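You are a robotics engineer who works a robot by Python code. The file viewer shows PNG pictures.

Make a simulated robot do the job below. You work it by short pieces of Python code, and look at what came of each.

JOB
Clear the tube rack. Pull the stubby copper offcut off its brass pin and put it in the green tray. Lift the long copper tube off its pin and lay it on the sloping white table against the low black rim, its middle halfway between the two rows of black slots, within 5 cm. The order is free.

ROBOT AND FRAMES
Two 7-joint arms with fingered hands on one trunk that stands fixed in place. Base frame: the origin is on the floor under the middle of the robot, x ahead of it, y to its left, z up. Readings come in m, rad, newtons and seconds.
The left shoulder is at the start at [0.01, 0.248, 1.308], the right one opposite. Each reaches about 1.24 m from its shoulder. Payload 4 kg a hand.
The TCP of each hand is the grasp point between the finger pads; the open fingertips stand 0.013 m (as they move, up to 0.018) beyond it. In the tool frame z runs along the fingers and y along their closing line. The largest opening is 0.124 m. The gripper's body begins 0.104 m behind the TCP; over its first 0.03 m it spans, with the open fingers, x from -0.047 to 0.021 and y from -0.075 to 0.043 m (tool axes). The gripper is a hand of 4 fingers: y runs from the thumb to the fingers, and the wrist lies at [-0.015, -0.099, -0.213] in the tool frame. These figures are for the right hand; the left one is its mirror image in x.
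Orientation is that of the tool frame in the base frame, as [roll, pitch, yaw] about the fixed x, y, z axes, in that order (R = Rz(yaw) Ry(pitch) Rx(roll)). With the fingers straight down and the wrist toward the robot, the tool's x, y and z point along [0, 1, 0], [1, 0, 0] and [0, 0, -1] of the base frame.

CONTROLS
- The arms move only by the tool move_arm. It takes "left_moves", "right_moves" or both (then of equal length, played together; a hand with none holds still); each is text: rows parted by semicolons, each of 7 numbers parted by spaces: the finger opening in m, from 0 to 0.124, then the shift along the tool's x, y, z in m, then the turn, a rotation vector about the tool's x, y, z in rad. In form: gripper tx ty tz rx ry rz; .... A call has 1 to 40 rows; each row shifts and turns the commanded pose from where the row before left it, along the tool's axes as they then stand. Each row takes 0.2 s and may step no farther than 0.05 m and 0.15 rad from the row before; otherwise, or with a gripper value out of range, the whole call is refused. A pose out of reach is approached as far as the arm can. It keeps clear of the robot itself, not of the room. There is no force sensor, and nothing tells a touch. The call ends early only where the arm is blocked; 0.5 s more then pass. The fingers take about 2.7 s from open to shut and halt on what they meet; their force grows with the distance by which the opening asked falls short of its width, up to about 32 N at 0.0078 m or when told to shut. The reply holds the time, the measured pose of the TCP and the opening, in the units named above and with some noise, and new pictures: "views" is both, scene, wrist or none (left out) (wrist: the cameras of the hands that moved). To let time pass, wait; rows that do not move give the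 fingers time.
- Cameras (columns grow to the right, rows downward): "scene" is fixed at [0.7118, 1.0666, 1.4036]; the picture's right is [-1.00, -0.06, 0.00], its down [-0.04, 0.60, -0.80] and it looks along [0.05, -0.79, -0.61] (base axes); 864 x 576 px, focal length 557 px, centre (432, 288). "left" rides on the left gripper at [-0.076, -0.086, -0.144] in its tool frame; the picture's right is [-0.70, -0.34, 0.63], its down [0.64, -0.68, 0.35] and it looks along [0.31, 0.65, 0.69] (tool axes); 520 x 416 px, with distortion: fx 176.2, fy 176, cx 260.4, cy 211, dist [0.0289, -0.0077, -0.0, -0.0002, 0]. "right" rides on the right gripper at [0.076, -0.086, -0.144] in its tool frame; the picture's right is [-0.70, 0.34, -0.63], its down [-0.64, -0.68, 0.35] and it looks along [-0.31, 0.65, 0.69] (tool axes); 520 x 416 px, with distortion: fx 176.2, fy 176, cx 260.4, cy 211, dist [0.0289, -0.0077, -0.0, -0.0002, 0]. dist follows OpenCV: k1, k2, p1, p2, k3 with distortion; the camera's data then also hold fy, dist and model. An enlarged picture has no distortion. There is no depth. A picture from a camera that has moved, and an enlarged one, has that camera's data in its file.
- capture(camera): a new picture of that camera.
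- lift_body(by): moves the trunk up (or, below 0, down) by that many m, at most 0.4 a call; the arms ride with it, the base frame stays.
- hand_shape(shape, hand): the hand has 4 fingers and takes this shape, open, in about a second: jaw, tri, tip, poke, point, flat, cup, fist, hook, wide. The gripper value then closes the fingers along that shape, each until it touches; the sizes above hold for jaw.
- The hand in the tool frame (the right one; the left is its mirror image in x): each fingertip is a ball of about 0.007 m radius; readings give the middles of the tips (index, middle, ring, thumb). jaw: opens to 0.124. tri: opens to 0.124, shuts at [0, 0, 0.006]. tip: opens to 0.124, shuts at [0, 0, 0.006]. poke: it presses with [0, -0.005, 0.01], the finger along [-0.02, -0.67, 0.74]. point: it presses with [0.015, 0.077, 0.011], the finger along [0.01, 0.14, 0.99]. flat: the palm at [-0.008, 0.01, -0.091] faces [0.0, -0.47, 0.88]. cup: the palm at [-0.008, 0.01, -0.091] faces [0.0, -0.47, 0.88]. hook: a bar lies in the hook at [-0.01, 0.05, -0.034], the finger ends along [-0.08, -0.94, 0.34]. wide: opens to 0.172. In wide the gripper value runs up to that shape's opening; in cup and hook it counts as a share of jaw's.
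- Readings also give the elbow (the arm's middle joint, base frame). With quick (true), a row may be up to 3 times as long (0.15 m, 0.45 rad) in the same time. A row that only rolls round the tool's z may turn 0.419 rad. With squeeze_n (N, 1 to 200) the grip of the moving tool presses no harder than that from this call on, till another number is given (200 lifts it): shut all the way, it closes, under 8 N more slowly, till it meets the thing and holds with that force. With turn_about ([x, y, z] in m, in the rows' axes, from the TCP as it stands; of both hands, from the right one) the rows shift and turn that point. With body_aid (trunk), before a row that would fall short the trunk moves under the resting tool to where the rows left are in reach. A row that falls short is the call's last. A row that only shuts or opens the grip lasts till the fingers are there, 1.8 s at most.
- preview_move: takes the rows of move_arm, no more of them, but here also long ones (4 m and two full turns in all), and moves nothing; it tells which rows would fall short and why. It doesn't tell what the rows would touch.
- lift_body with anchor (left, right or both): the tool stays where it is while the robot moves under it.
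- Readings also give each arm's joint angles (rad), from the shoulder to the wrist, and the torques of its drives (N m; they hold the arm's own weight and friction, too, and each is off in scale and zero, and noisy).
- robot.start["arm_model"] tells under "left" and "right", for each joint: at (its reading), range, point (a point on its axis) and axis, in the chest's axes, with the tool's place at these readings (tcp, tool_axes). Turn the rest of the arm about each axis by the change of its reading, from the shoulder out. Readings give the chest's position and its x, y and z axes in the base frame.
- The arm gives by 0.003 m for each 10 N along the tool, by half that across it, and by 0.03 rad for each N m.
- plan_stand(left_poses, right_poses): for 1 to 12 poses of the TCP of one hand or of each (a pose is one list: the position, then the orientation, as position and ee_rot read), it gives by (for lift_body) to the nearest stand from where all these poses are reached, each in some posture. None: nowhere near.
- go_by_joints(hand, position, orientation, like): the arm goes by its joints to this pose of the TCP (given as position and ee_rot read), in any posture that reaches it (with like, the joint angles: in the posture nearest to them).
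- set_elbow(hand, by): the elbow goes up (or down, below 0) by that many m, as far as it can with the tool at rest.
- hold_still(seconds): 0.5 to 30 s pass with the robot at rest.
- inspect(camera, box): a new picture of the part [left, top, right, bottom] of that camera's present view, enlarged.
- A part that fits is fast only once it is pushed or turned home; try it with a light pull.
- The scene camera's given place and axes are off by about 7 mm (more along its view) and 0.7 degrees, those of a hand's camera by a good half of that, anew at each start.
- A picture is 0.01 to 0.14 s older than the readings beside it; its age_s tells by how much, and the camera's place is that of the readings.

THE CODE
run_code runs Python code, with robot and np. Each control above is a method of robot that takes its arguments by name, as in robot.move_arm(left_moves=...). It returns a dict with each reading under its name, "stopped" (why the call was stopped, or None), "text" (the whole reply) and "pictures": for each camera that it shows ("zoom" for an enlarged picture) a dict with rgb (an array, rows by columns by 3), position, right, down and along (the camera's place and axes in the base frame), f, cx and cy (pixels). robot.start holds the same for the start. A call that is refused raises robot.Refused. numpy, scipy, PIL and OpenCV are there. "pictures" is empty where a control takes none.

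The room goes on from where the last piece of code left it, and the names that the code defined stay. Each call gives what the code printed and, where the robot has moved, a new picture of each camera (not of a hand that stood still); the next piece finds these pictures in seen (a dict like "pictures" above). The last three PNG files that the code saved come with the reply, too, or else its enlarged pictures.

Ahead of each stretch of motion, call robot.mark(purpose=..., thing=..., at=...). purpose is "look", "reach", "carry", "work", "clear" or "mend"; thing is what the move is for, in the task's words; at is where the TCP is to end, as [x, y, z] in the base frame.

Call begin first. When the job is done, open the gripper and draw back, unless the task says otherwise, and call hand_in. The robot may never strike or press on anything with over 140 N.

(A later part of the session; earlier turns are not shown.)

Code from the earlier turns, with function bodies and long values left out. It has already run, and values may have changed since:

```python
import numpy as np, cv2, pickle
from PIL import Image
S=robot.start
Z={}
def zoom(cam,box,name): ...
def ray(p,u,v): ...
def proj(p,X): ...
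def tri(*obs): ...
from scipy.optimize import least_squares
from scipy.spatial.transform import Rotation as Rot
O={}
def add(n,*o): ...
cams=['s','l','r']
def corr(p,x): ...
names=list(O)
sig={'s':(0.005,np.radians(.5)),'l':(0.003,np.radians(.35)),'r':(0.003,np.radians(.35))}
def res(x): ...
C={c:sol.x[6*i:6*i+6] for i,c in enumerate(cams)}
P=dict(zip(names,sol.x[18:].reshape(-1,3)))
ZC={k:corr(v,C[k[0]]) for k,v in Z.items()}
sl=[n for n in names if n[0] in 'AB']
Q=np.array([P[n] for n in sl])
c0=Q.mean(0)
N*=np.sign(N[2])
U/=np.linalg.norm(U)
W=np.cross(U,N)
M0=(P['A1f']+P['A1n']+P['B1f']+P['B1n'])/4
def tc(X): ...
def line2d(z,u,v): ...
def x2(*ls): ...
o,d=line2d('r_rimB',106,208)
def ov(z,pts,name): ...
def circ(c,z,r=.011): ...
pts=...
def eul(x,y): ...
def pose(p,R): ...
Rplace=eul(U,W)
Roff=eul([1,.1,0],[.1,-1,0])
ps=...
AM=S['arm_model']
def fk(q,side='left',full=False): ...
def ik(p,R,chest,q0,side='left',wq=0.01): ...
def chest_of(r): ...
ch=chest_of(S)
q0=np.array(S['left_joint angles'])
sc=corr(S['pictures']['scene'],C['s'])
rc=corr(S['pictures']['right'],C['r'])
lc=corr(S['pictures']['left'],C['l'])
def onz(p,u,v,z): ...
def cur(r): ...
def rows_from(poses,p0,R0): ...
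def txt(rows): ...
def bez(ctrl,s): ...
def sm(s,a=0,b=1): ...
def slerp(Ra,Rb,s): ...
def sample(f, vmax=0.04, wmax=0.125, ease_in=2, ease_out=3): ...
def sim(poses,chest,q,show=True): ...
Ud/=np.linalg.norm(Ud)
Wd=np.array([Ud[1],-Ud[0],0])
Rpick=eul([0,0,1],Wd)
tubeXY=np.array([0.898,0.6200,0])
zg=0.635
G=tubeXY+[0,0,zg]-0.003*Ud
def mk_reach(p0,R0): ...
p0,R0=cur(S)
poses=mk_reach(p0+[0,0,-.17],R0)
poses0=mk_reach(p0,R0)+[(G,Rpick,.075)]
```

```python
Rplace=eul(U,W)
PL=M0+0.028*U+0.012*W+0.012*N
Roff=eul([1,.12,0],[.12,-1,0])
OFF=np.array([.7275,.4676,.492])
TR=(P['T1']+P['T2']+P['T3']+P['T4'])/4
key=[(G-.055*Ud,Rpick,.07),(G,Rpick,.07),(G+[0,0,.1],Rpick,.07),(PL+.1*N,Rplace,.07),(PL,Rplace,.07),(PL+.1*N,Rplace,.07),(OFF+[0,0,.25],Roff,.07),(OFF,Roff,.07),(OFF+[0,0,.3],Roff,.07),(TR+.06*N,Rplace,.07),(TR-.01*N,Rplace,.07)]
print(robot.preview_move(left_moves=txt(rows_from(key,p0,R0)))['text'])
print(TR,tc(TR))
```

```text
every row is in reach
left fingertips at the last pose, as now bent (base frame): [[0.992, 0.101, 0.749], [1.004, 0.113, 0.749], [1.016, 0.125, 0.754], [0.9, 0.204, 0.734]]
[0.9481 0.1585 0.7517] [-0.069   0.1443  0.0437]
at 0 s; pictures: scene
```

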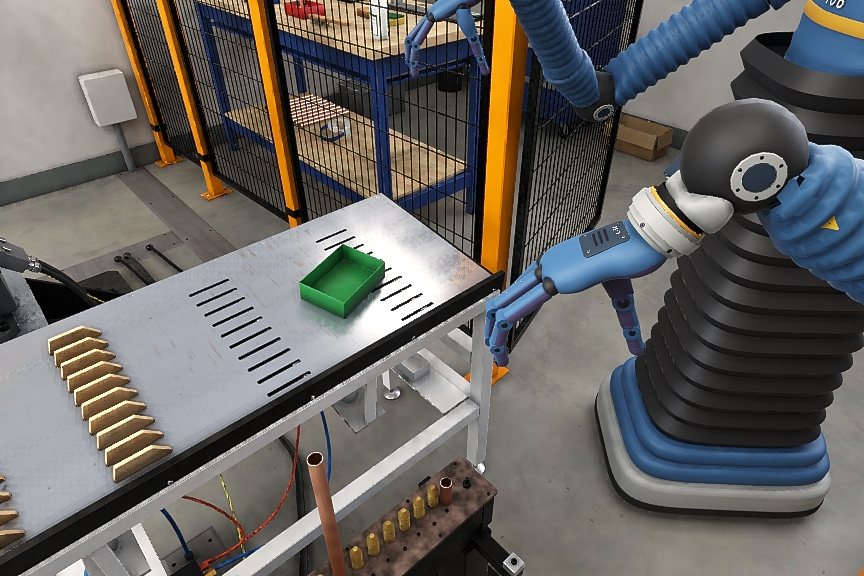

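```python
CMD=[p0,R0]
def go(poses,views='both',**kw):
    global last
    rows=rows_from(poses,*CMD)
    assert len(rows)<=40,len(rows)
    r=robot.move_arm(left_moves=txt(rows),views=views,**kw)
    CMD[0],CMD[1]=poses[-1][0],poses[-1][1]
    p,R=cur(r);last=r
    print('stopped',r['stopped'],'rows',len(rows),'err',p-CMD[0],Rot.from_matrix(R@CMD[1].T).as_rotvec())
    print('\n'.join(l for l in r['text'].split('\n') if not l.startswith('right_')))
    return r
pre=G-0.05*Ud
poses=sample(lambda s:(bez([p0,p0+[.08,-.06,-.16],pre-.10*Ud+[0,0,.01],pre],s),slerp(R0,Rpick,sm(s,0,.92)),0.124-0.054*sm(s,0,.8)))
print(robot.preview_move(left_moves=txt(rows_from(poses,p0,R0)))['text'])
robot.mark(purpose='reach',thing='long copper tube',at=[float(v) for v in G])
r=go(poses)
```

```text
every row is in reach
left fingertips at the last pose, as now bent (base frame): [[0.914, 0.535, 0.629], [0.914, 0.535, 0.646], [0.911, 0.531, 0.663], [0.813, 0.63, 0.637]]
stopped None rows 19 err [ 0.0008 -0.0013  0.003 ] [-0.0018  0.0004 -0.0007]
t: 5.4
left_position: [0.8614, 0.5812, 0.638]
left_ee_rot: [2.556, -1.569, 1.372]
left_gripper_width: 0.0706
left_shape: jaw
left_fingertips: [[-0.0077, 0.042, 0.004], [0.0089, 0.042, 0.0054], [0.0247, 0.0423, 0.0], [0.0002, -0.0433, 0.0051]]
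left_joint angles: [0.415, 0.044, 0.602, 0.866, -1.072, 0.49, -0.766]
left_joint torques: [30.61, 10.85, -0.12, 13.72, 0.73, 0.98, 0.27]
left_elbow: [0.2489, 0.2917, 0.8417]
left joints allow a turn about the tool's z of: [0.349, -0.698]
trunk travel left (down, up): [-0.463, 0.015]
chest position: [-0.023, 0.0013, 1.3064]
chest axes: [[1.0, 0.0, -0.0054], [0.0, 1.0, -0.0012], [0.0054, 0.0012, 1.0]]
at 5 s; pictures: scene, left
```

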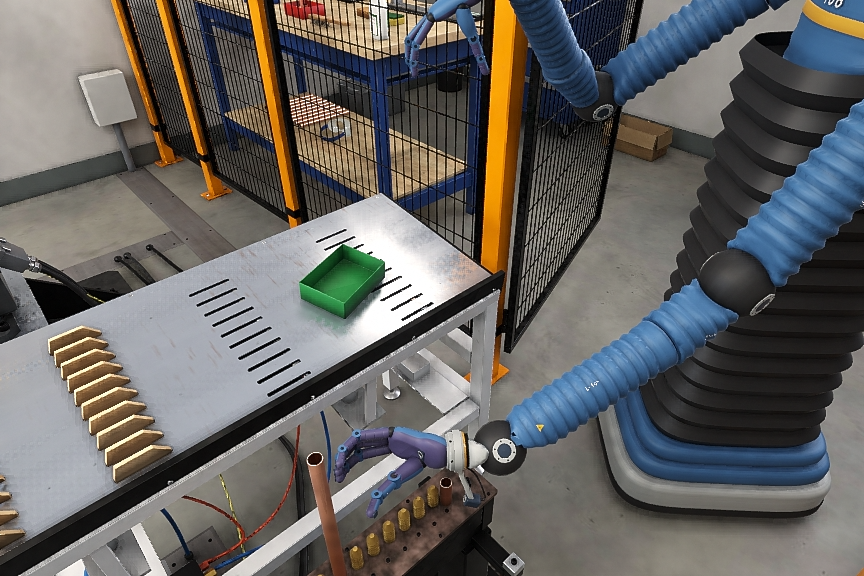

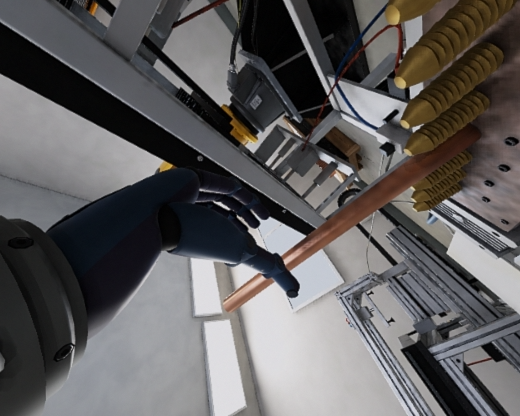

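```python
def tips(r):
    p,R=cur(r);return p+np.array(r['left_fingertips'])@R.T
def lcorr(p,r):
    # carry the fitted mount error of the left camera to the present pose
    D=cur(r)[1]@R0.T
    return corr(p,np.r_[D@C['l'][:3],D@C['l'][3:]])
def show(p,pts,name,col=(0,255,255)):
    im=p['rgb'].copy()
    for u,v in proj(p,np.array(pts)):
        if abs(u)<5000 and abs(v)<5000: cv2.circle(im,(int(round(u)),int(round(v))),1,col,-1)
    Image.fromarray(im).save(name)
r1=r
zoom('left',[200,180,380,324],'l1_tube');zoom('left',[350,0,520,220],'l1_pins');zoom('scene',[290,410,470,530],'s1_hand')
pts=sum([circ(P['tubetop'],z) for z in (.447,.55,.635,.7,.7748)],[])+list(tips(r))+[P[k] for k in ('p1','p2','p3','p5','p6')]
show(lcorr(Z['l1_tube'],r),pts,'a.png');show(lcorr(Z['l1_pins'],r),pts,'b.png');show(corr(Z['s1_hand'],C['s']),pts,'c.png')
```

```text
at 5 s; pictures: a.png, b.png, c.png
```

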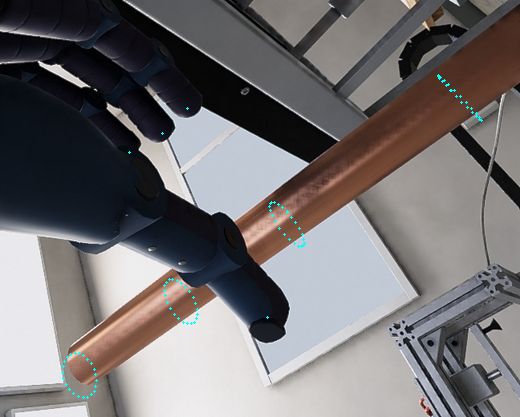

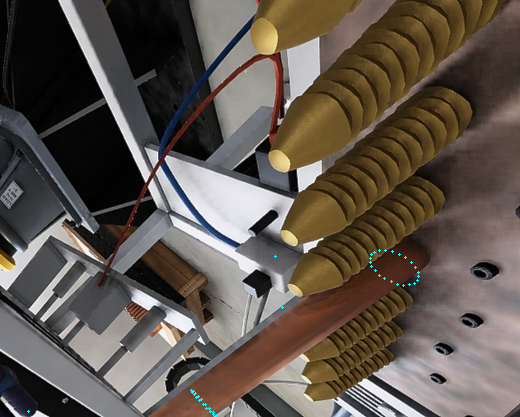

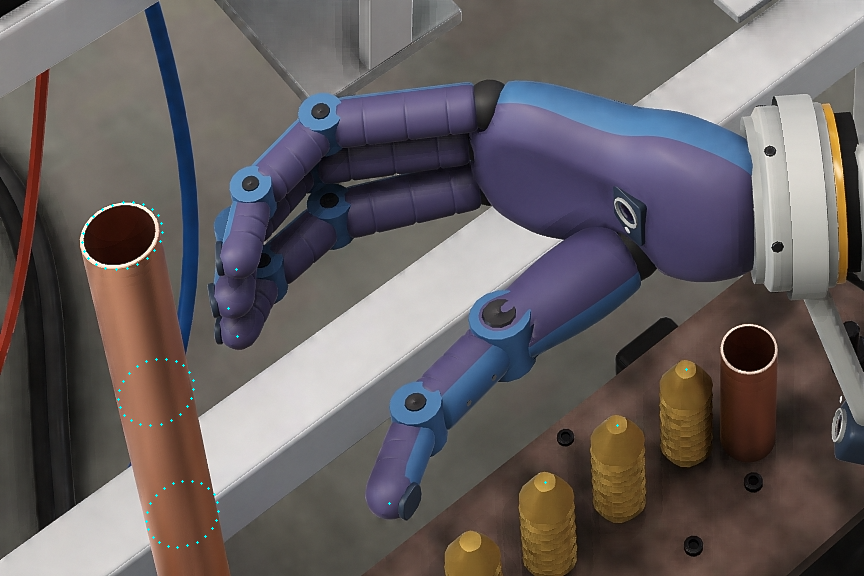

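```python
add('p6',('l1_pins',295,288));add('p5',('l1_pins',289,237));add('p3',('l1_pins',264,37))
add('p4',('l1_pins',279,160),('s_rack',352,384),('s1_hand',469,541))
add('p8',('l1_pins',305,355),('l_tube',272,289));add('p9',('l1_pins',307,378),('l_tube',224,287));add('p10',('l1_pins',307,392),('l_tube',178,286))
add('tubetop',('l1_tube',83,366),('s1_hand',120,235))
add('offtop',('s1_hand',749,349))
POSE={'l':(p0,R0),'l1':cur(r1)}
FIX=[('s1_hand',tips(r1)[3],(390,497),'l1'),('s1_hand',tips(r1)[0],(238,330),'l1'),('s1_hand',tips(r1)[2],(240,260),'l1'),
     ('l1_tube',tips(r1)[0],(184,102),'l1'),('l1_tube',tips(r1)[1],(159,127),'l1'),('l1_tube',tips(r1)[3],(265,314),'l1')]
def bundle():
    global C,P,CP
    names=list(O);keys=list(POSE)
    X0=np.array([P[n] if n in P else tri(*[(Z[z],u,v) for z,u,v in O[n]])[0] for n in names])
    nk=len(keys);off=18+6*nk
    def camsof(x):
        Cc={c:x[6*i:6*i+6] for i,c in enumerate(cams)};CPp={k:x[18+6*i:24+6*i] for i,k in enumerate(keys)}
        return Cc,CPp
    used=set(z for n in names for z,_,_ in O[n])|set(f[0] for f in FIX)
    def getcam(z,Cc,CPp):
        k=z.split('_')[0]
        if z[0]=='l':
            D=POSE[k][1]@R0.T
            return corr(Z[z],np.r_[D@Cc['l'][:3],D@Cc['l'][3:]]+CPp[k])
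        return corr(Z[z],Cc[z[0]])
    def res(x):
        Cc,CPp=camsof(x);out=[]
        for c in cams: out+=list(Cc[c][:3]/sig[c][0])+list(Cc[c][3:]/sig[c][1])
        for k in keys: out+=list(CPp[k][:3]/.0015)+list(CPp[k][3:]/.003)
        K={z:getcam(z,Cc,CPp) for z in used}
        for n,X in zip(names,x[off:].reshape(-1,3)):
            for z,u,v in O[n]: out+=list((proj(K[z],X)[0]-[u,v])/1.5)
        for z,X,uv,k in FIX: out+=list((proj(K[z],X+CPp[k][:3])[0]-uv)/3)
        return np.array(out)
    sol=least_squares(res,np.r_[np.zeros(off),X0.ravel()],loss='soft_l1',x_scale=0.01)
    C,CP=camsof(sol.x);P=dict(zip(names,sol.x[off:].reshape(-1,3)))
    print(C,CP,np.sqrt(np.mean(sol.fun**2)),np.abs(sol.fun).max())
    global N,U,W,M0,ZC
    ZC={z:getcam(z,C,CP) for z in Z if z[0]!='l' or z.split('_')[0] in keys}
    Q=np.array([P[n] for n in sl]);N=np.linalg.svd(Q-Q.mean(0))[2][2];N*=np.sign(N[2])
    U=(P['A1f']+P['A1n']+P['A2f']+P['A2n'])-(P['B1f']+P['B1n']+P['B2f']+P['B2n']);U-=N*(U@N);U/=np.linalg.norm(U)
    W=np.cross(U,N);M0=(P['A1f']+P['A1n']+P['B1f']+P['B1n'])/4
    print('N',N,'U',U,'M0',M0)
bundle()
for n in ['tubetop','offtop','p1','p2','p3','p4','p5','p6','p8','p9','p10','sc1','sc4','T1']: print(n,P[n])
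pts=sum([circ(P['tubetop'],z) for z in (.447,.55,.635,.7,P['tubetop'][2])],[])+list(tips(r))+[P[k] for k in ('p1','p2','p3','p5','p6')]
show(ZC['l1_tube'],pts,'a.png');show(ZC['l1_pins'],pts,'b.png');show(ZC['s1_hand'],pts,'c.png')
```

```text
{'s': array([ 0.0011,  0.002 , -0.0038, -0.0054, -0.0071, -0.006 ]), 'l': array([-0.0035,  0.0016,  0.0022,  0.002 ,  0.0019,  0.0039]), 'r': array([ 0.0027, -0.0009, -0.0032, -0.0045,  0.0006, -0.0097])} {'l': array([-0.0001, -0.0004,  0.0006, -0.    , -0.0005, -0.    ]), 'l1': array([-0.0005,  0.0005,  0.0002, -0.0002, -0.0009,  0.001 ])} 0.36447494772293465 1.594927656477252
N [-0.0931  0.095   0.9911] U [ 0.7063  0.7079 -0.0015] M0 [0.9003 0.3034 0.685 ]
tubetop [0.8992 0.6207 0.7709]
offtop [0.7275 0.4674 0.5017]
p1 [0.7514 0.4722 0.494 ]
p2 [0.7761 0.4966 0.4932]
p3 [0.8008 0.5212 0.4933]
p4 [0.8259 0.5456 0.4928]
p5 [0.8503 0.5704 0.4926]
p6 [0.8746 0.5945 0.4924]
p8 [0.9245 0.6445 0.491 ]
p9 [0.9491 0.669  0.4912]
p10 [0.9765 0.6931 0.4894]
sc1 [0.7113 0.3835 0.4443]
sc4 [0.7994 0.4717 0.4442]
T1 [0.9319 0.2455 0.7379]
at 5 s; pictures: a.png, b.png, c.png
```

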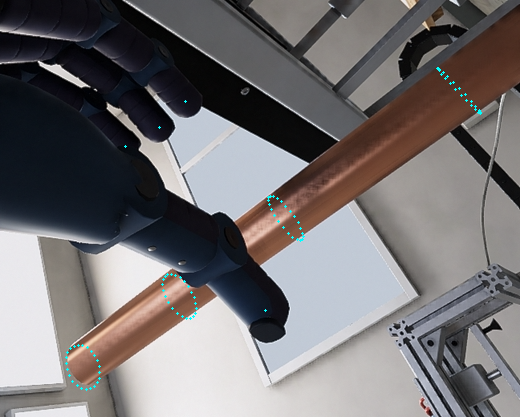

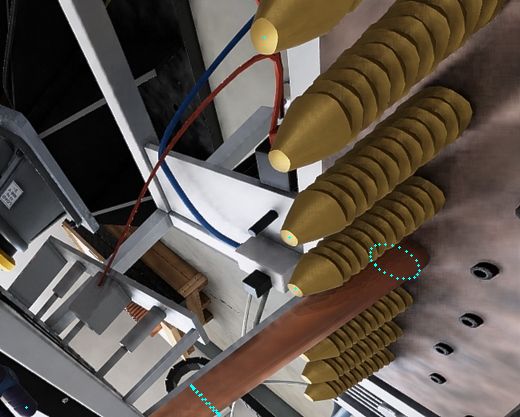

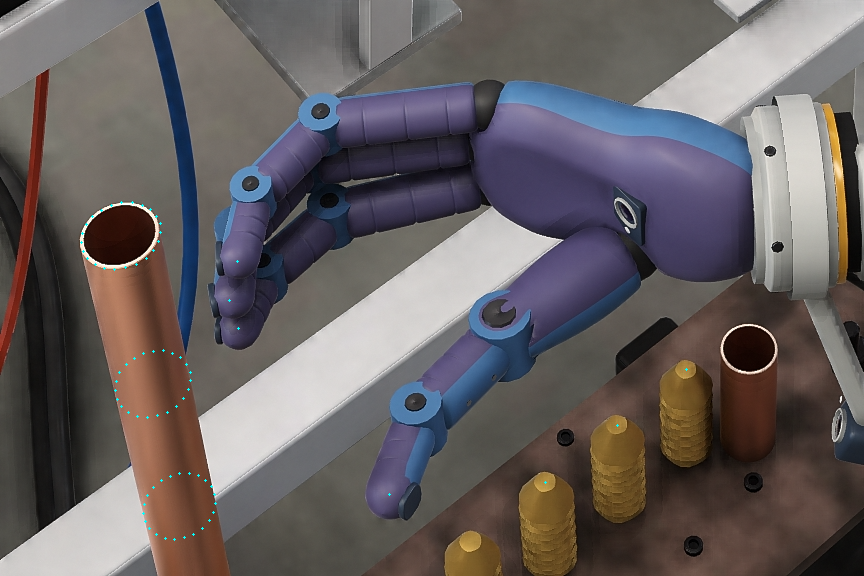

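```python
tubeXY=np.array([0.8992,0.6202,0]);err=cur(r1)[0]-CMD[0]
G=tubeXY+[0,0,.626]-0.002*Ud
Gc=G-err*0.8
a=CMD[0].copy()
poses=[(a+(Gc-a)*np.array([s,s,min(1,s*1.3)]),Rpick,g) for s,g in [(.25,.066),(.55,.06),(.8,.054),(.95,.048),(1,.042)]]+[(Gc,Rpick,0.0)]
robot.mark(purpose='reach',thing='long copper tube',at=[float(v) for v in G])
r=go(poses);r2=r
zoom('left',[200,170,380,314],'l2_tube');zoom('scene',[280,410,430,510],'s2_hand')
```

```text
stopped None rows 6 err [-0.0017 -0.0041  0.0019] [-0.0034  0.0017 -0.0007]
t: 8.8
left_position: [0.8954, 0.6157, 0.6255]
left_ee_rot: [2.82, -1.567, 1.108]
left_gripper_width: 0.0136
left_shape: jaw
left_fingertips: [[-0.008, 0.0145, 0.0041], [0.0081, 0.0159, 0.0044], [0.0263, 0.014, 0.0004], [0.0024, -0.0127, 0.0067]]
left_joint angles: [0.562, 0.127, 0.681, 0.578, -1.014, 0.59, -0.927]
left_joint torques: [37.13, 13.71, 0.73, 12.77, 0.84, 1.02, 0.12]
left_elbow: [0.3089, 0.3405, 0.8875]
left joints allow a turn about the tool's z of: [0.524, -0.175]
trunk travel left (down, up): [-0.463, 0.015]
chest position: [-0.0231, 0.0013, 1.3065]
chest axes: [[1.0, 0.0, -0.0054], [0.0, 1.0, -0.0012], [0.0054, 0.0012, 1.0]]
at 9 s; pictures: scene, left, 039_zoom.png, 040_zoom.png
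```

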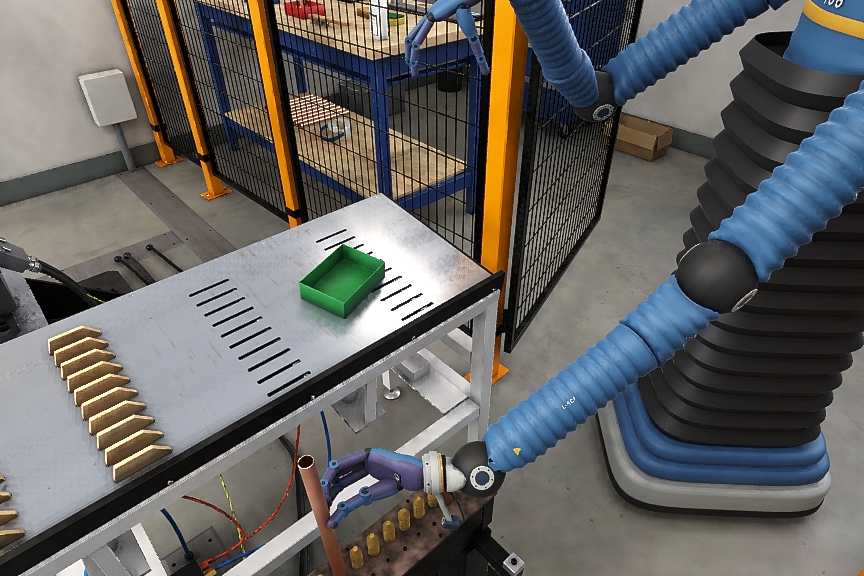

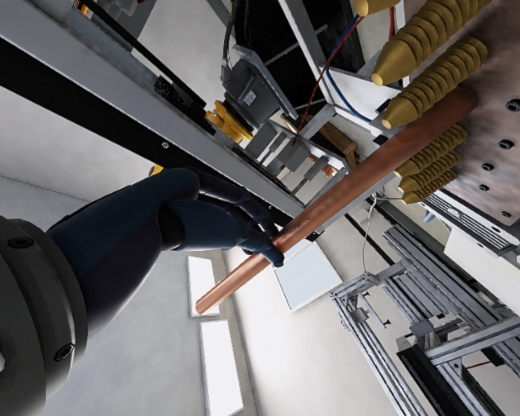

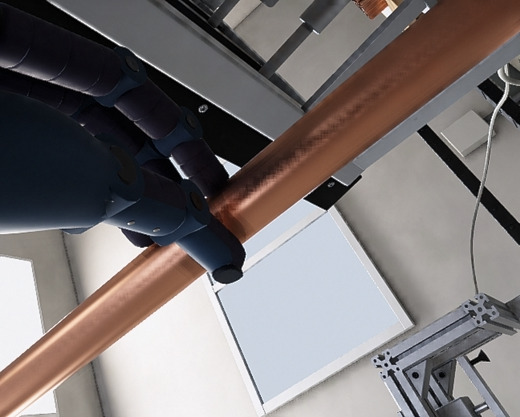

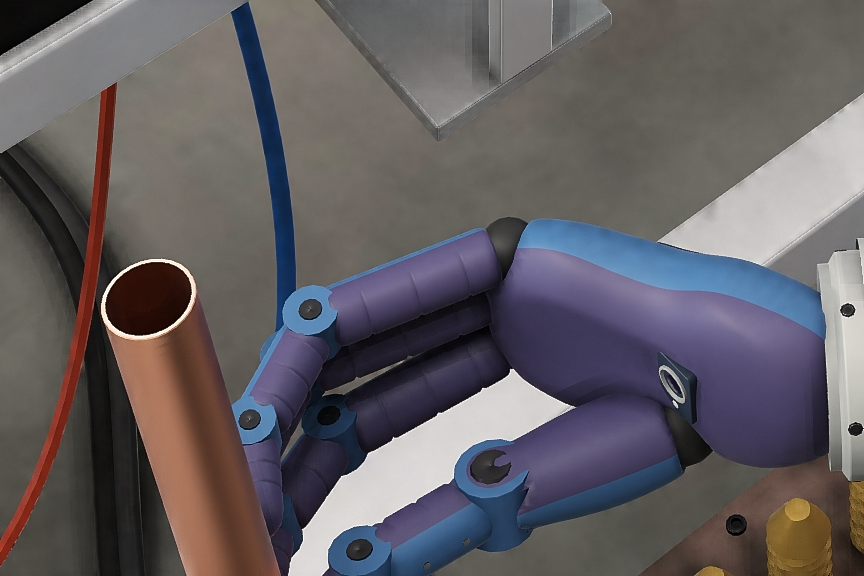

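```python
def lcam(p,r):
    D=cur(r)[1]@R0.T
    return corr(p,np.r_[D@C['l'][:3],D@C['l'][3:]])
def scam(p): return corr(p,C['s'])
zoom('left',[170,250,270,330],'l2_top');zoom('left',[240,205,320,269],'l2_grip');zoom('scene',[290,470,398,542],'s2_grip')
print(tips(r2))
```

```text
[[0.9085 0.6083 0.6175]
 [0.9098 0.6076 0.6336]
 [0.9056 0.6062 0.6518]
 [0.8911 0.6294 0.6279]]
at 9 s; pictures: 042_zoom.png, 043_zoom.png, 044_zoom.png
```

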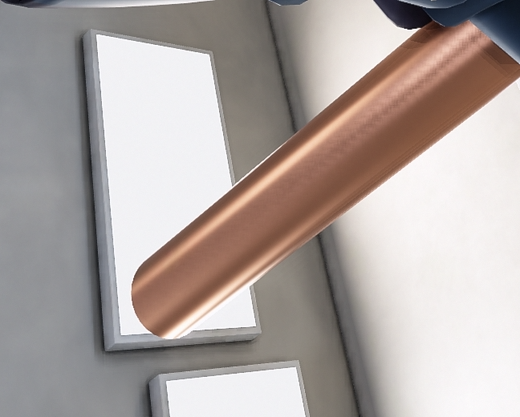

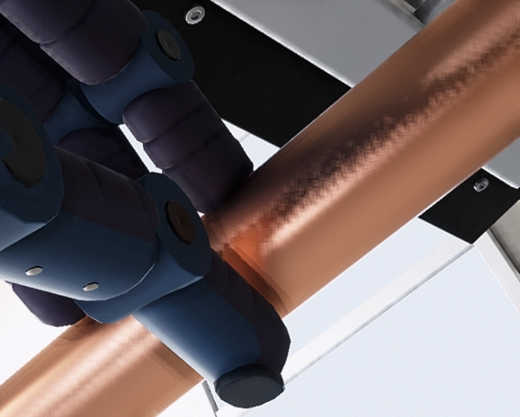

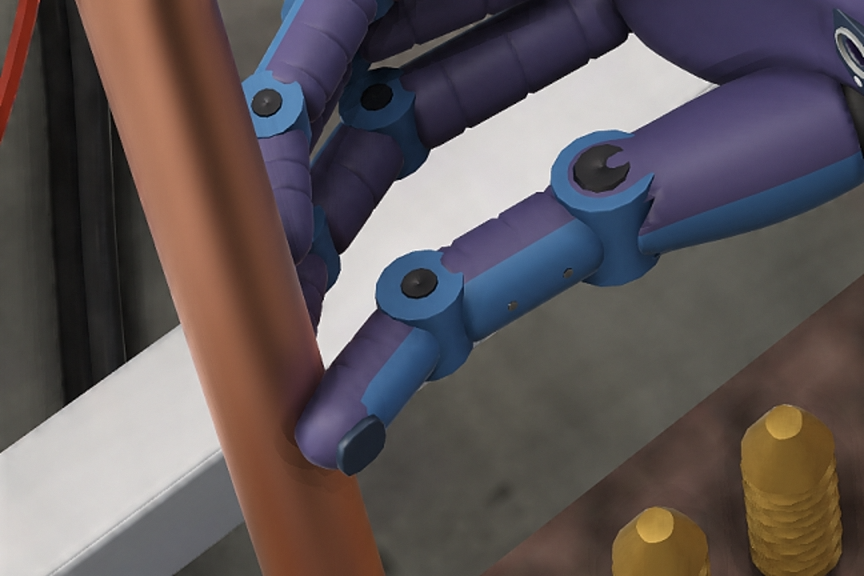

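```python
top2,e=tri((scam(Z['s2_hand']),149,299),(lcam(Z['l2_top'],r2),164,299));print(top2,e,top2-P['tubetop'])
def axis_plane(p,e1,e2):
    # two silhouette edges (each two pixels) -> plane through the axis
    ns=[]
    for (a,b) in (e1,e2):
        n=np.cross(ray(p,*a)[1],ray(p,*b)[1]);ns.append(n/np.linalg.norm(n))
    if ns[0]@ns[1]<0: ns[1]=-ns[1]
    n=ns[0]+ns[1];n/=np.linalg.norm(n)
    return n,n@np.array(p['position'])
pa=axis_plane(scam(Z['s2_grip']),((77,0),(262,576)),((219,0),(385,576)))
pb=axis_plane(lcam(Z['l2_grip'],r2),((445,0),(255,170)),((520,137),(290,312)))
def at_z(z):
    A=np.array([pa[0],pb[0],[0,0,1]]);return np.linalg.solve(A,[pa[1],pb[1],z])
p,R=cur(r2)
for z in (.45,.49,.626,.77): print(z,at_z(z),R.T@(at_z(z)-p))
show(scam(Z['s2_grip']),list(tips(r2))+circ(at_z(.626),.626),'a.png')
show(lcam(Z['l2_grip'],r2),list(tips(r2))+circ(at_z(.626),.626),'b.png')
```

```text
[0.9115 0.6239 0.7678] [0.00025441281041431094, 0.0002544128104143089] [ 0.0123  0.0032 -0.0031]
0.45 [0.9003 0.6169 0.45  ] [-0.1755  0.0024  0.0049]
0.49 [0.9016 0.6179 0.49  ] [-0.1355  0.0026  0.0064]
0.626 [0.9058 0.6216 0.626 ] [0.0005 0.0033 0.0115]
0.77 [0.9104 0.6254 0.77  ] [0.1446 0.0039 0.0169]
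at 9 s; pictures: a.png, b.png
```

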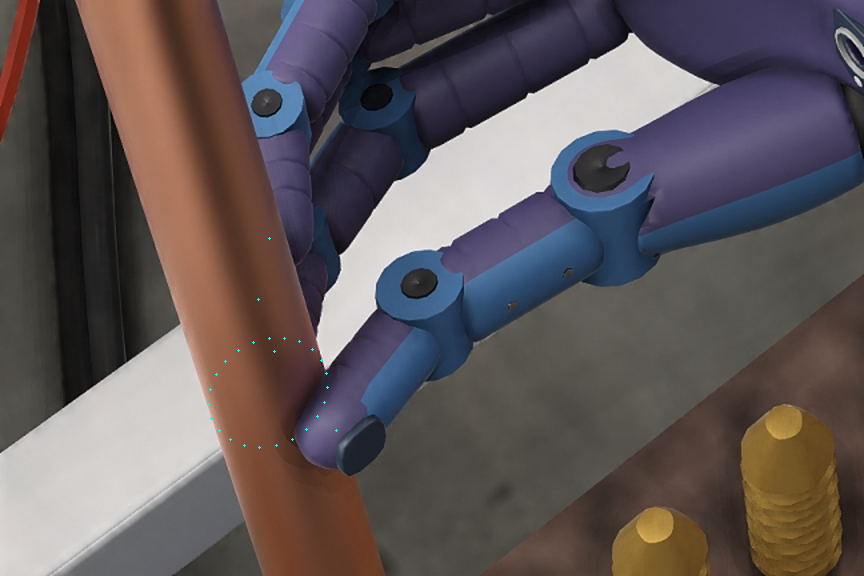

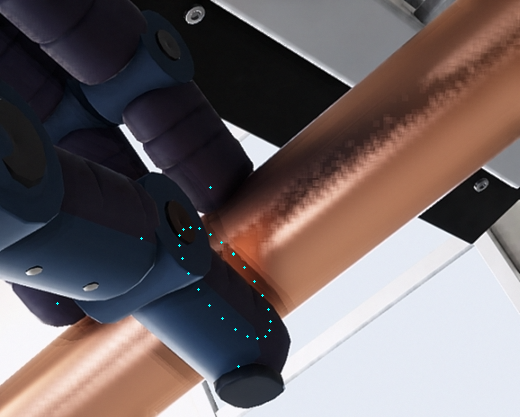

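```python
a=CMD[0].copy()
robot.mark(purpose='mend',thing='long copper tube',at=[float(v) for v in a+.009*Ud])
r=go([(a,Rpick,.038),(a+.004*Ud,Rpick,.038),(a+.008*Ud,Rpick,.038)]);r3=r
zoom('left',[170,250,270,330],'l3_top');zoom('left',[240,205,320,269],'l3_grip');zoom('scene',[280,440,424,536],'s3_grip')
```

```text
stopped None rows 3 err [ 0.0016 -0.0022  0.0017] [-0.0018  0.0004 -0.0007]
t: 11.0
left_position: [0.9044, 0.6233, 0.6253]
left_ee_rot: [2.556, -1.569, 1.372]
left_gripper_width: 0.0391
left_shape: jaw
left_fingertips: [[-0.0078, 0.0267, 0.0045], [0.0095, 0.026, 0.0032], [0.0259, 0.0272, -0.0003], [0.0013, -0.0277, 0.0072]]
left_joint angles: [0.593, 0.147, 0.695, 0.515, -1.004, 0.609, -0.96]
left_joint torques: [35.33, 12.04, 0.18, 12.43, 0.71, 1.24, 0.23]
left_elbow: [0.321, 0.3476, 0.9008]
left joints allow a turn about the tool's z of: [0.524, -0.175]
trunk travel left (down, up): [-0.463, 0.015]
chest position: [-0.0222, 0.0026, 1.3065]
chest axes: [[1.0, 0.0, -0.0059], [0.0, 1.0, -0.0017], [0.0059, 0.0017, 1.0]]
at 11 s; pictures: scene, left, 046_zoom.png, 047_zoom.png, 048_zoom.png
```

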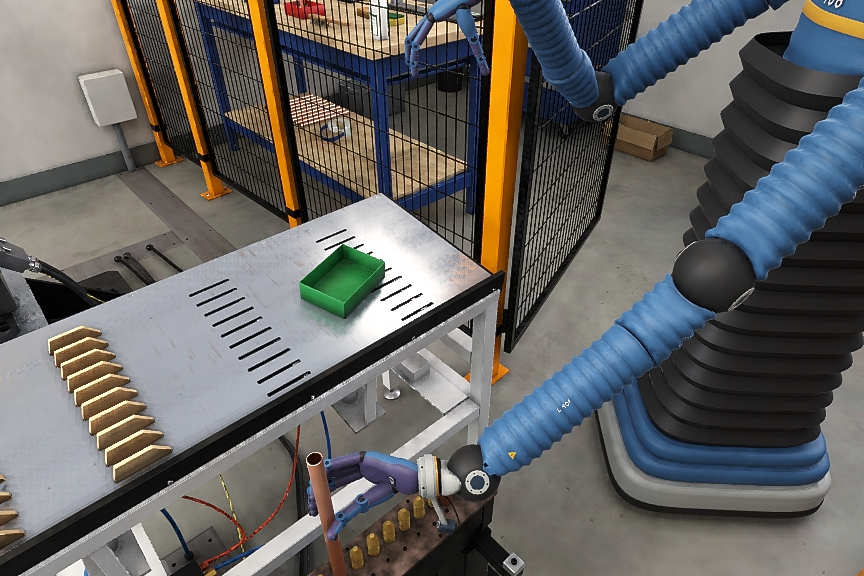

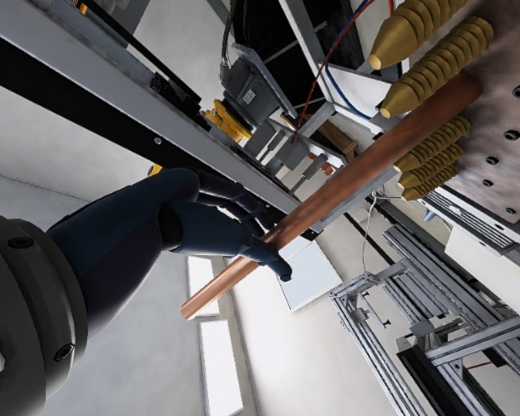

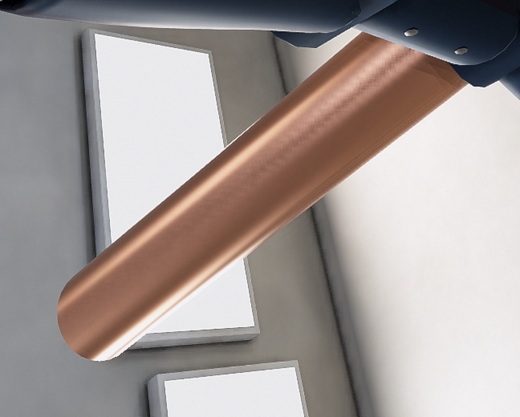

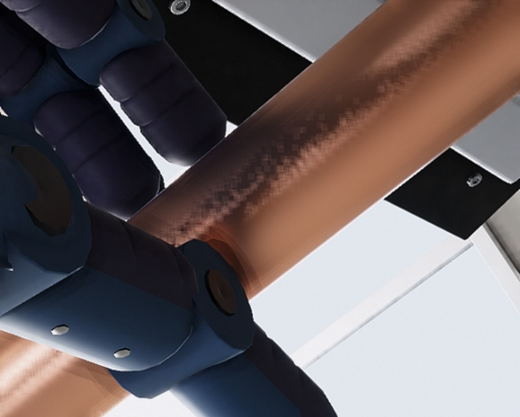

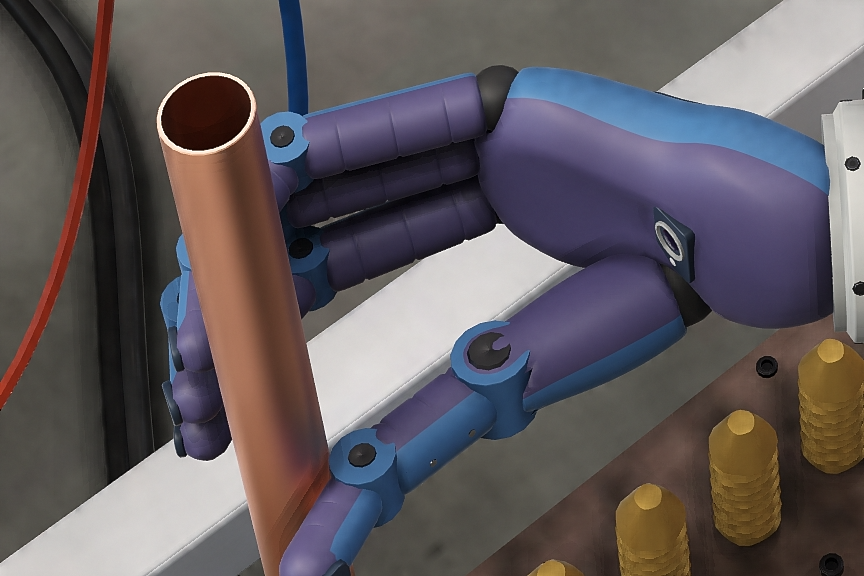

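```python
p,R=cur(r3)
top3,e=tri((scam(Z['s3_grip']),207,113),(lcam(Z['l3_top'],r3),92,318));print(top3,e,R.T@(top3-p))
s=scam(Z['s3_grip'])
for n,u,v,x in [('thumb DIP',361,453,.011),('thumb PIP',488,350,.013),('ring PIP',281,135,.034),('index PIP',302,247,0.0)]:
    print(n,R.T@(onz(s,u,v,p[2]+x)-p))
p,R=cur(r2);s=scam(Z['s2_grip'])
for n,u,v,x in [('thumb DIP',419,284,.011),('thumb PIP',600,166,.013),('ring DIP',266,102,.034),('index PIP',376,95,0.0)]:
    print(n,R.T@(onz(s,u,v,p[2]+x)-p))
```

```text
[0.9005 0.6195 0.7695] [6.071539297726808e-05, 6.0715392977273265e-05] [ 0.1442  0.0001 -0.0056]
thumb DIP [ 0.011  -0.0156 -0.0192]
thumb PIP [ 0.0129 -0.0148 -0.0585]
ring PIP [ 0.0339  0.0599 -0.0486]
index PIP [-0.0001  0.0501 -0.0439]
thumb DIP [ 0.0109 -0.0034 -0.0192]
thumb PIP [ 0.0128 -0.0072 -0.0586]
ring DIP [ 0.0339  0.0339 -0.0129]
index PIP [-0.0002  0.0428 -0.0392]
at 11 s; pictures: none, as the robot has not moved
```

```python
a=CMD[0]+Rpick@np.array([0,-.003,-.0015])
robot.mark(purpose='reach',thing='long copper tube',at=[float(v) for v in a])
r=go([(a,Rpick,.034),(a,Rpick,0.0)]);r4=r
zoom('left',[170,250,270,330],'l4_top');zoom('left',[240,205,320,269],'l4_grip');zoom('scene',[280,445,424,541],'s4_grip')
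```

```text
stopped None rows 2 err [ 0.0012 -0.0012  0.0018] [-0.0034  0.0017 -0.0007]
t: 12.6
left_position: [0.9008, 0.6253, 0.6254]
left_ee_rot: [2.82, -1.567, 1.108]
left_gripper_width: 0.0189
left_shape: jaw
left_fingertips: [[-0.0083, 0.0161, 0.0044], [0.0092, 0.0156, 0.0049], [0.0255, 0.0181, -0.0003], [0.0013, -0.0172, 0.008]]
left_joint angles: [0.585, 0.147, 0.688, 0.531, -1.007, 0.604, -0.948]
left_joint torques: [34.95, 13.07, -0.12, 12.95, 0.68, 1.29, 0.25]
left_elbow: [0.3154, 0.3483, 0.8951]
left joints allow a turn about the tool's z of: [0.524, -0.175]
trunk travel left (down, up): [-0.463, 0.015]
chest position: [-0.0223, 0.0025, 1.3064]
chest axes: [[1.0, 0.0, -0.0058], [0.0, 1.0, -0.0016], [0.0058, 0.0016, 1.0]]
at 13 s; pictures: scene, left, 051_zoom.png, 052_zoom.png, 053_zoom.png
```

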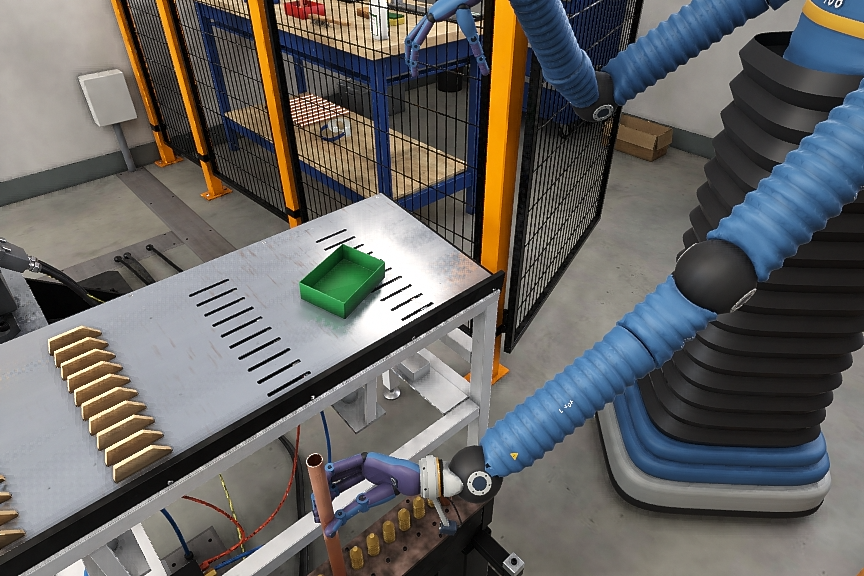

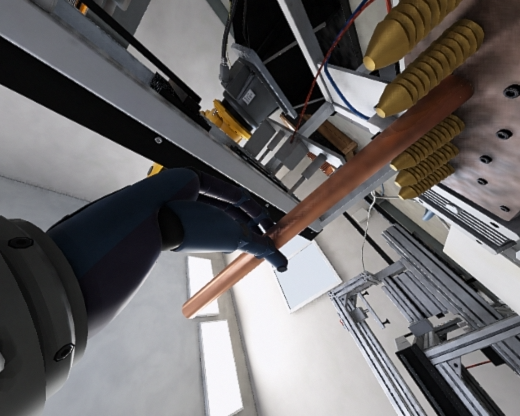

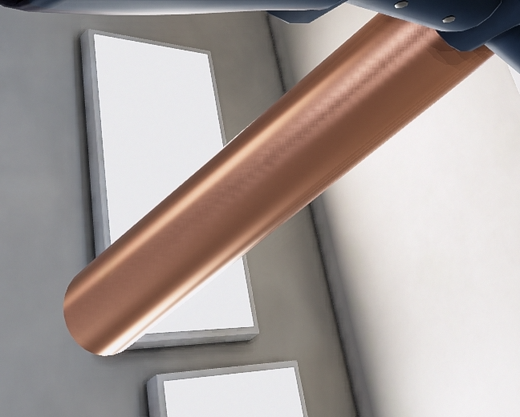

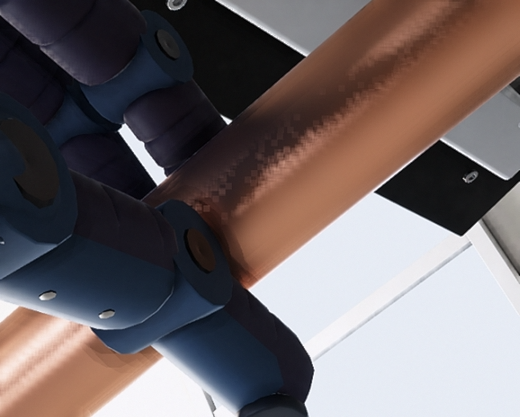

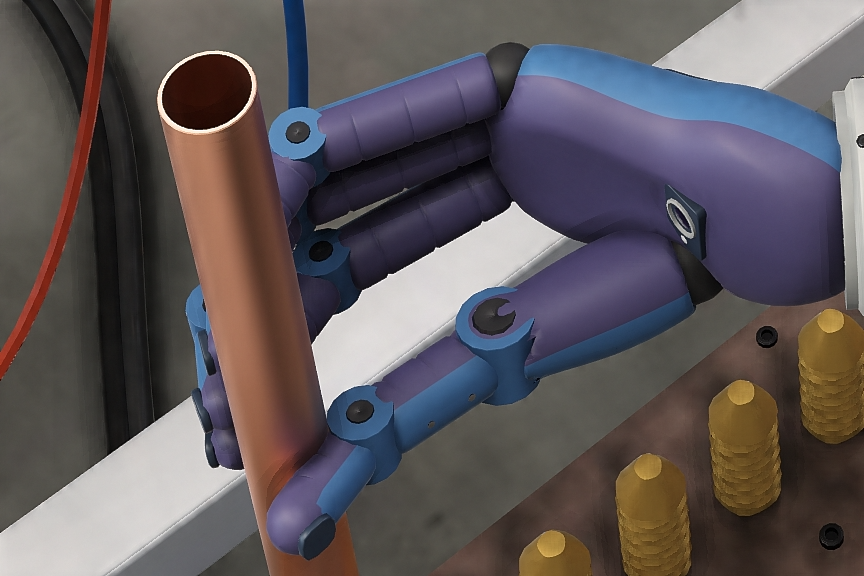

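```python
a=CMD[0].copy()
robot.mark(purpose='carry',thing='long copper tube',at=[float(v) for v in a+[0,0,.085]])
r=go([(a+[0,0,h],Rpick,0.0) for h in (.006,.017,.032,.05,.07,.085)]);r5=r
zoom('left',[170,250,270,330],'l5_top');zoom('left',[380,40,520,152],'l5_bot');zoom('scene',[250,396,466,576],'s5_grip')
```

```text
stopped None rows 6 err [ 0.0026 -0.0027  0.0026] [-0.0034  0.0017 -0.0007]
t: 14.4
left_position: [0.9022, 0.6238, 0.7112]
left_ee_rot: [2.82, -1.567, 1.108]
left_gripper_width: 0.015
left_shape: jaw
left_fingertips: [[-0.0072, 0.0157, 0.0066], [0.0106, 0.0146, 0.0062], [0.0255, 0.0159, 0.0001], [-0.001, -0.0131, 0.0079]]
left_joint angles: [0.443, 0.145, 0.456, 0.92, -1.107, 0.37, -0.565]
left_joint torques: [34.9, 13.74, 1.83, 15.84, 0.86, 1.26, 0.19]
left_elbow: [0.2562, 0.3387, 0.8611]
left joints allow a turn about the tool's z of: [0.175, -1.047]
trunk travel left (down, up): [-0.463, 0.015]
chest position: [-0.0224, 0.0026, 1.3064]
chest axes: [[1.0, -0.0001, -0.0057], [0.0001, 1.0, -0.0017], [0.0057, 0.0017, 1.0]]
at 14 s; pictures: scene, left, 056_zoom.png, 057_zoom.png, 058_zoom.png
```

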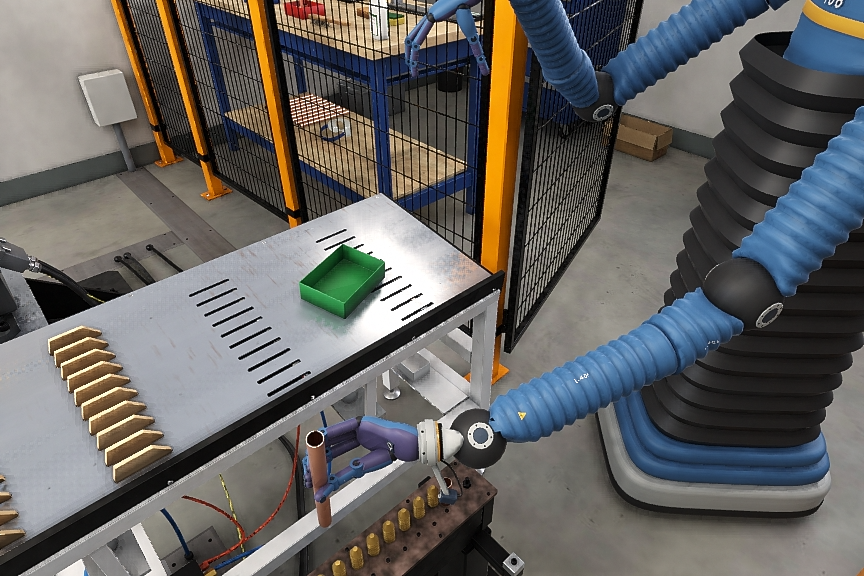

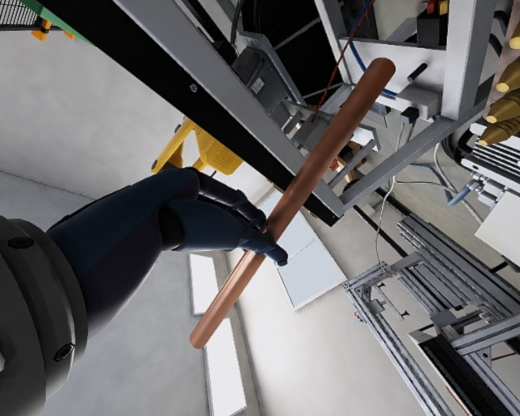

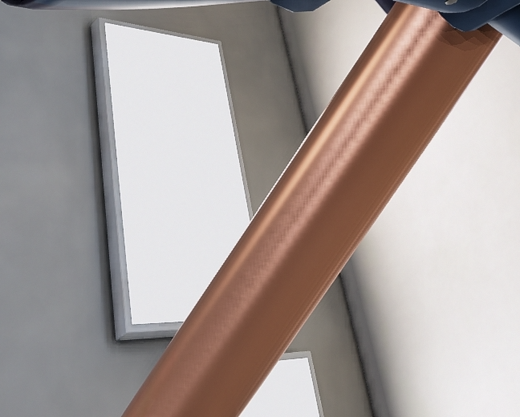

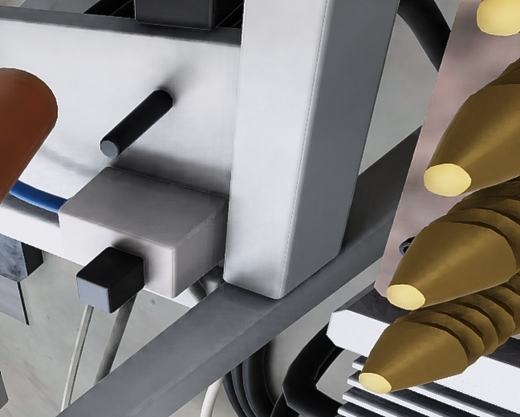

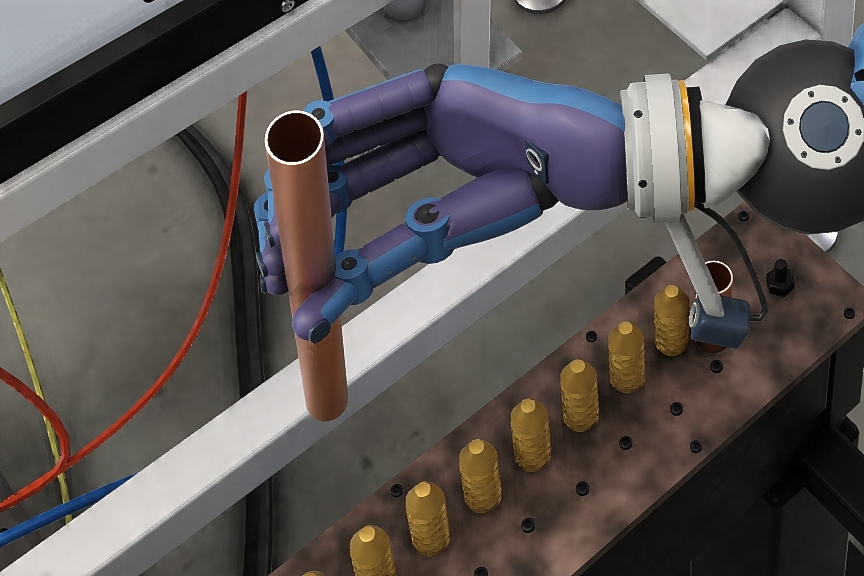

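```python
zoom('left',[165,290,255,362],'l5_top');zoom('left',[335,45,425,117],'l5_bot');zoom('scene',[275,425,419,533],'s5_grip')
```

```text
at 14 s; pictures: 060_zoom.png, 061_zoom.png, 062_zoom.png
```

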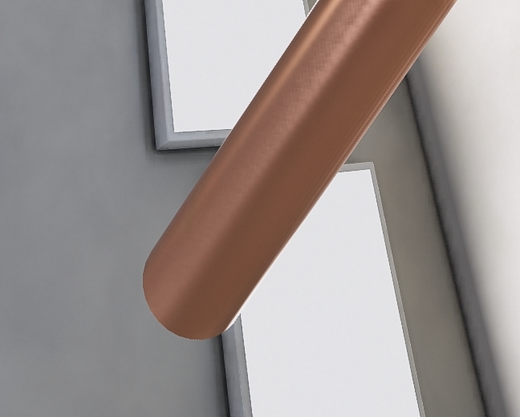

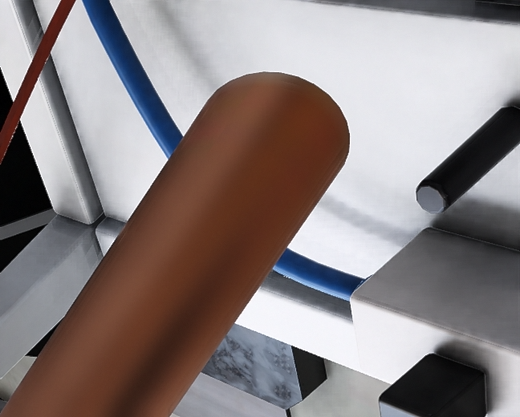

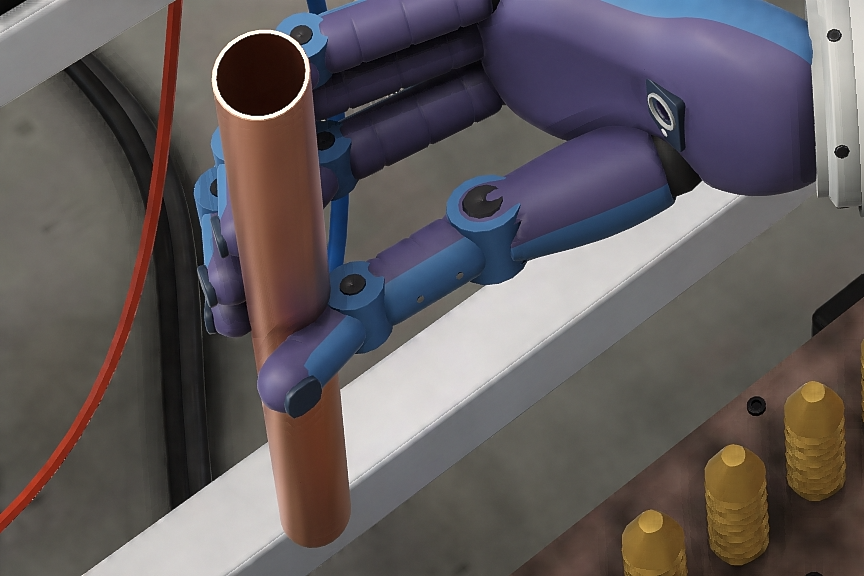

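```python
p,R=cur(r5)
t5,e=tri((scam(Z['s5_grip']),262,75),(lcam(Z['l5_top'],r5),190,293));print(t5,e,R.T@(t5-p))
b5,e=tri((scam(Z['s5_grip']),315,517),(lcam(Z['l5_bot'],r5),280,130));print(b5,e,R.T@(b5-p))
d=R.T@(t5-b5);L=np.linalg.norm(d);d/=L;cen=R.T@((t5+b5)/2-p)
print(L,d,cen,'at x=0',cen-d*cen[0]/d[0],np.degrees(np.arctan2(d[1:],d[0])))
print(tc(b5),tc(t5))
```

```text
[0.8816 0.6506 0.8521] [0.00019254163652716297, 0.0001925416365272907] [ 0.1409 -0.0334  0.0039]
[0.9254 0.5724 0.5346] [0.00128353201563981, 0.001283532015639769] [-0.1768  0.0525 -0.0194]
0.3299481720166619 [ 0.9629 -0.2604  0.0707] [-0.0179  0.0096 -0.0077] at x=0 [ 0.      0.0047 -0.0064] [-15.1341   4.1991]
[ 0.2083 -0.1907 -0.1258] [ 0.2323 -0.234   0.2004]
at 14 s; pictures: none, as the robot has not moved
```

```python
def frame_from(d):
    e3=np.array([0,0,1.]);e3-=d*(d@e3);e3/=np.linalg.norm(e3);return np.column_stack([d,np.cross(e3,d),e3])
Rt=frame_from(d)
Rplace=np.column_stack([U,W,-N])@Rt.T
tipsT=np.array(r5['left_fingertips'])
# TCP so that the tube's middle is at u=+0.005, the TCP at w=0.009 and the lowest tip 3 mm over the table
low=min((Rplace@t)@N for t in tipsT)-.007
PL=M0+U*(0.005-(Rplace@cen)@U)+W*0.009+N*(0.003-low)
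print(PL,tc(PL),'tube mid',tc(PL+Rplace@cen),[tc(PL+Rplace@t) for t in tipsT])
a,Ra=CMD[0].copy(),CMD[1].copy()
hov=PL+.05*N
f=lambda s:(bez([a,a+[0,0,.13]-.03*U,hov+.11*N-.07*W+.02*U,hov],s),slerp(Ra,Rplace,sm(s,0,.85)),0.0)
poses=sample(f,vmax=.035,wmax=.11)
for p,R,g in poses:
    print(np.round(tc(p),3),np.round(tc(p+R@(cen-.165*d)),3),np.round(tc(p+R@(cen+.165*d)),3),np.round(tc(p+R@[.015,-.099,-.213]),3))
print(robot.preview_move(left_moves=txt(rows_from(poses,*CMD)))['text'])
```

```text
[0.9229 0.3167 0.7037] [0.0253 0.009  0.0177] tube mid [0.005  0.0136 0.024 ] [array([0.0147, 0.0223, 0.0103]), array([0.0321, 0.0259, 0.012 ]), array([0.0457, 0.031 , 0.0191]), array([ 0.0283, -0.0039,  0.01  ])]
[ 0.225 -0.222  0.065] [ 0.205 -0.193 -0.117] [ 0.23  -0.236  0.209] [ 0.012 -0.318  0.093]
[ 0.218 -0.216  0.085] [ 0.191 -0.188 -0.097] [ 0.228 -0.23   0.229] [ 0.006 -0.313  0.122]
[ 0.205 -0.206  0.107] [ 0.159 -0.179 -0.071] [ 0.229 -0.218  0.249] [-0.001 -0.303  0.166]
[ 0.193 -0.196  0.12 ] [ 0.129 -0.171 -0.052] [ 0.233 -0.207  0.259] [-0.005 -0.294  0.201]
[ 0.183 -0.186  0.129] [ 0.101 -0.163 -0.036] [ 0.236 -0.196  0.264] [-0.005 -0.285  0.231]
[ 0.172 -0.176  0.136] [ 0.074 -0.155 -0.02 ] [ 0.239 -0.185  0.264] [-0.004 -0.276  0.257]
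[ 0.162 -0.167  0.142] [ 0.048 -0.147 -0.003] [ 0.242 -0.174  0.262] [ 0.    -0.266  0.281]
[ 0.152 -0.156  0.146] [ 0.023 -0.139  0.013] [ 0.244 -0.163  0.257] [ 0.006 -0.256  0.301]
[ 0.141 -0.146  0.148] [-0.   -0.13  0.03] [ 0.244 -0.151  0.25 ] [ 0.013 -0.246  0.319]
[ 0.131 -0.135  0.15 ] [-0.022 -0.121  0.046] [ 0.244 -0.139  0.24 ] [ 0.022 -0.234  0.334]
[ 0.12  -0.124  0.151] [-0.043 -0.112  0.063] [ 0.242 -0.126  0.229] [ 0.031 -0.222  0.345]
[ 0.109 -0.112  0.15 ] [-0.062 -0.102  0.08 ] [ 0.238 -0.112  0.215] [ 0.042 -0.209  0.353]
[ 0.098 -0.099  0.148] [-0.08  -0.09   0.096] [ 0.233 -0.098  0.199] [ 0.052 -0.195  0.358]
[ 0.085 -0.084  0.144] [-0.097 -0.077  0.11 ] [ 0.225 -0.082  0.181] [ 0.062 -0.179  0.358]
[ 0.071 -0.067  0.137] [-0.114 -0.061  0.122] [ 0.214 -0.064  0.159] [ 0.071 -0.16   0.353]
[ 0.053 -0.044  0.123] [-0.132 -0.039  0.125] [ 0.198 -0.039  0.133] [ 0.074 -0.136  0.339]
[ 0.039 -0.021  0.105] [-0.146 -0.016  0.111] [ 0.184 -0.016  0.111] [ 0.064 -0.113  0.32 ]
[ 0.031 -0.005  0.087] [-0.155 -0.001  0.094] [ 0.175 -0.001  0.094] [ 0.056 -0.097  0.303]
[0.027 0.005 0.074] [-0.159  0.009  0.081] [0.171 0.009 0.081] [ 0.052 -0.087  0.29 ]
[0.025 0.009 0.068] [-0.16   0.014  0.074] [0.17  0.014 0.074] [ 0.05  -0.083  0.283]
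every row is in reach
left fingertips at the last pose, as now bent (base frame): [[0.92, 0.301, 0.751], [0.935, 0.311, 0.752], [0.949, 0.319, 0.76], [0.912, 0.33, 0.746]]
at 14 s; pictures: scene
```

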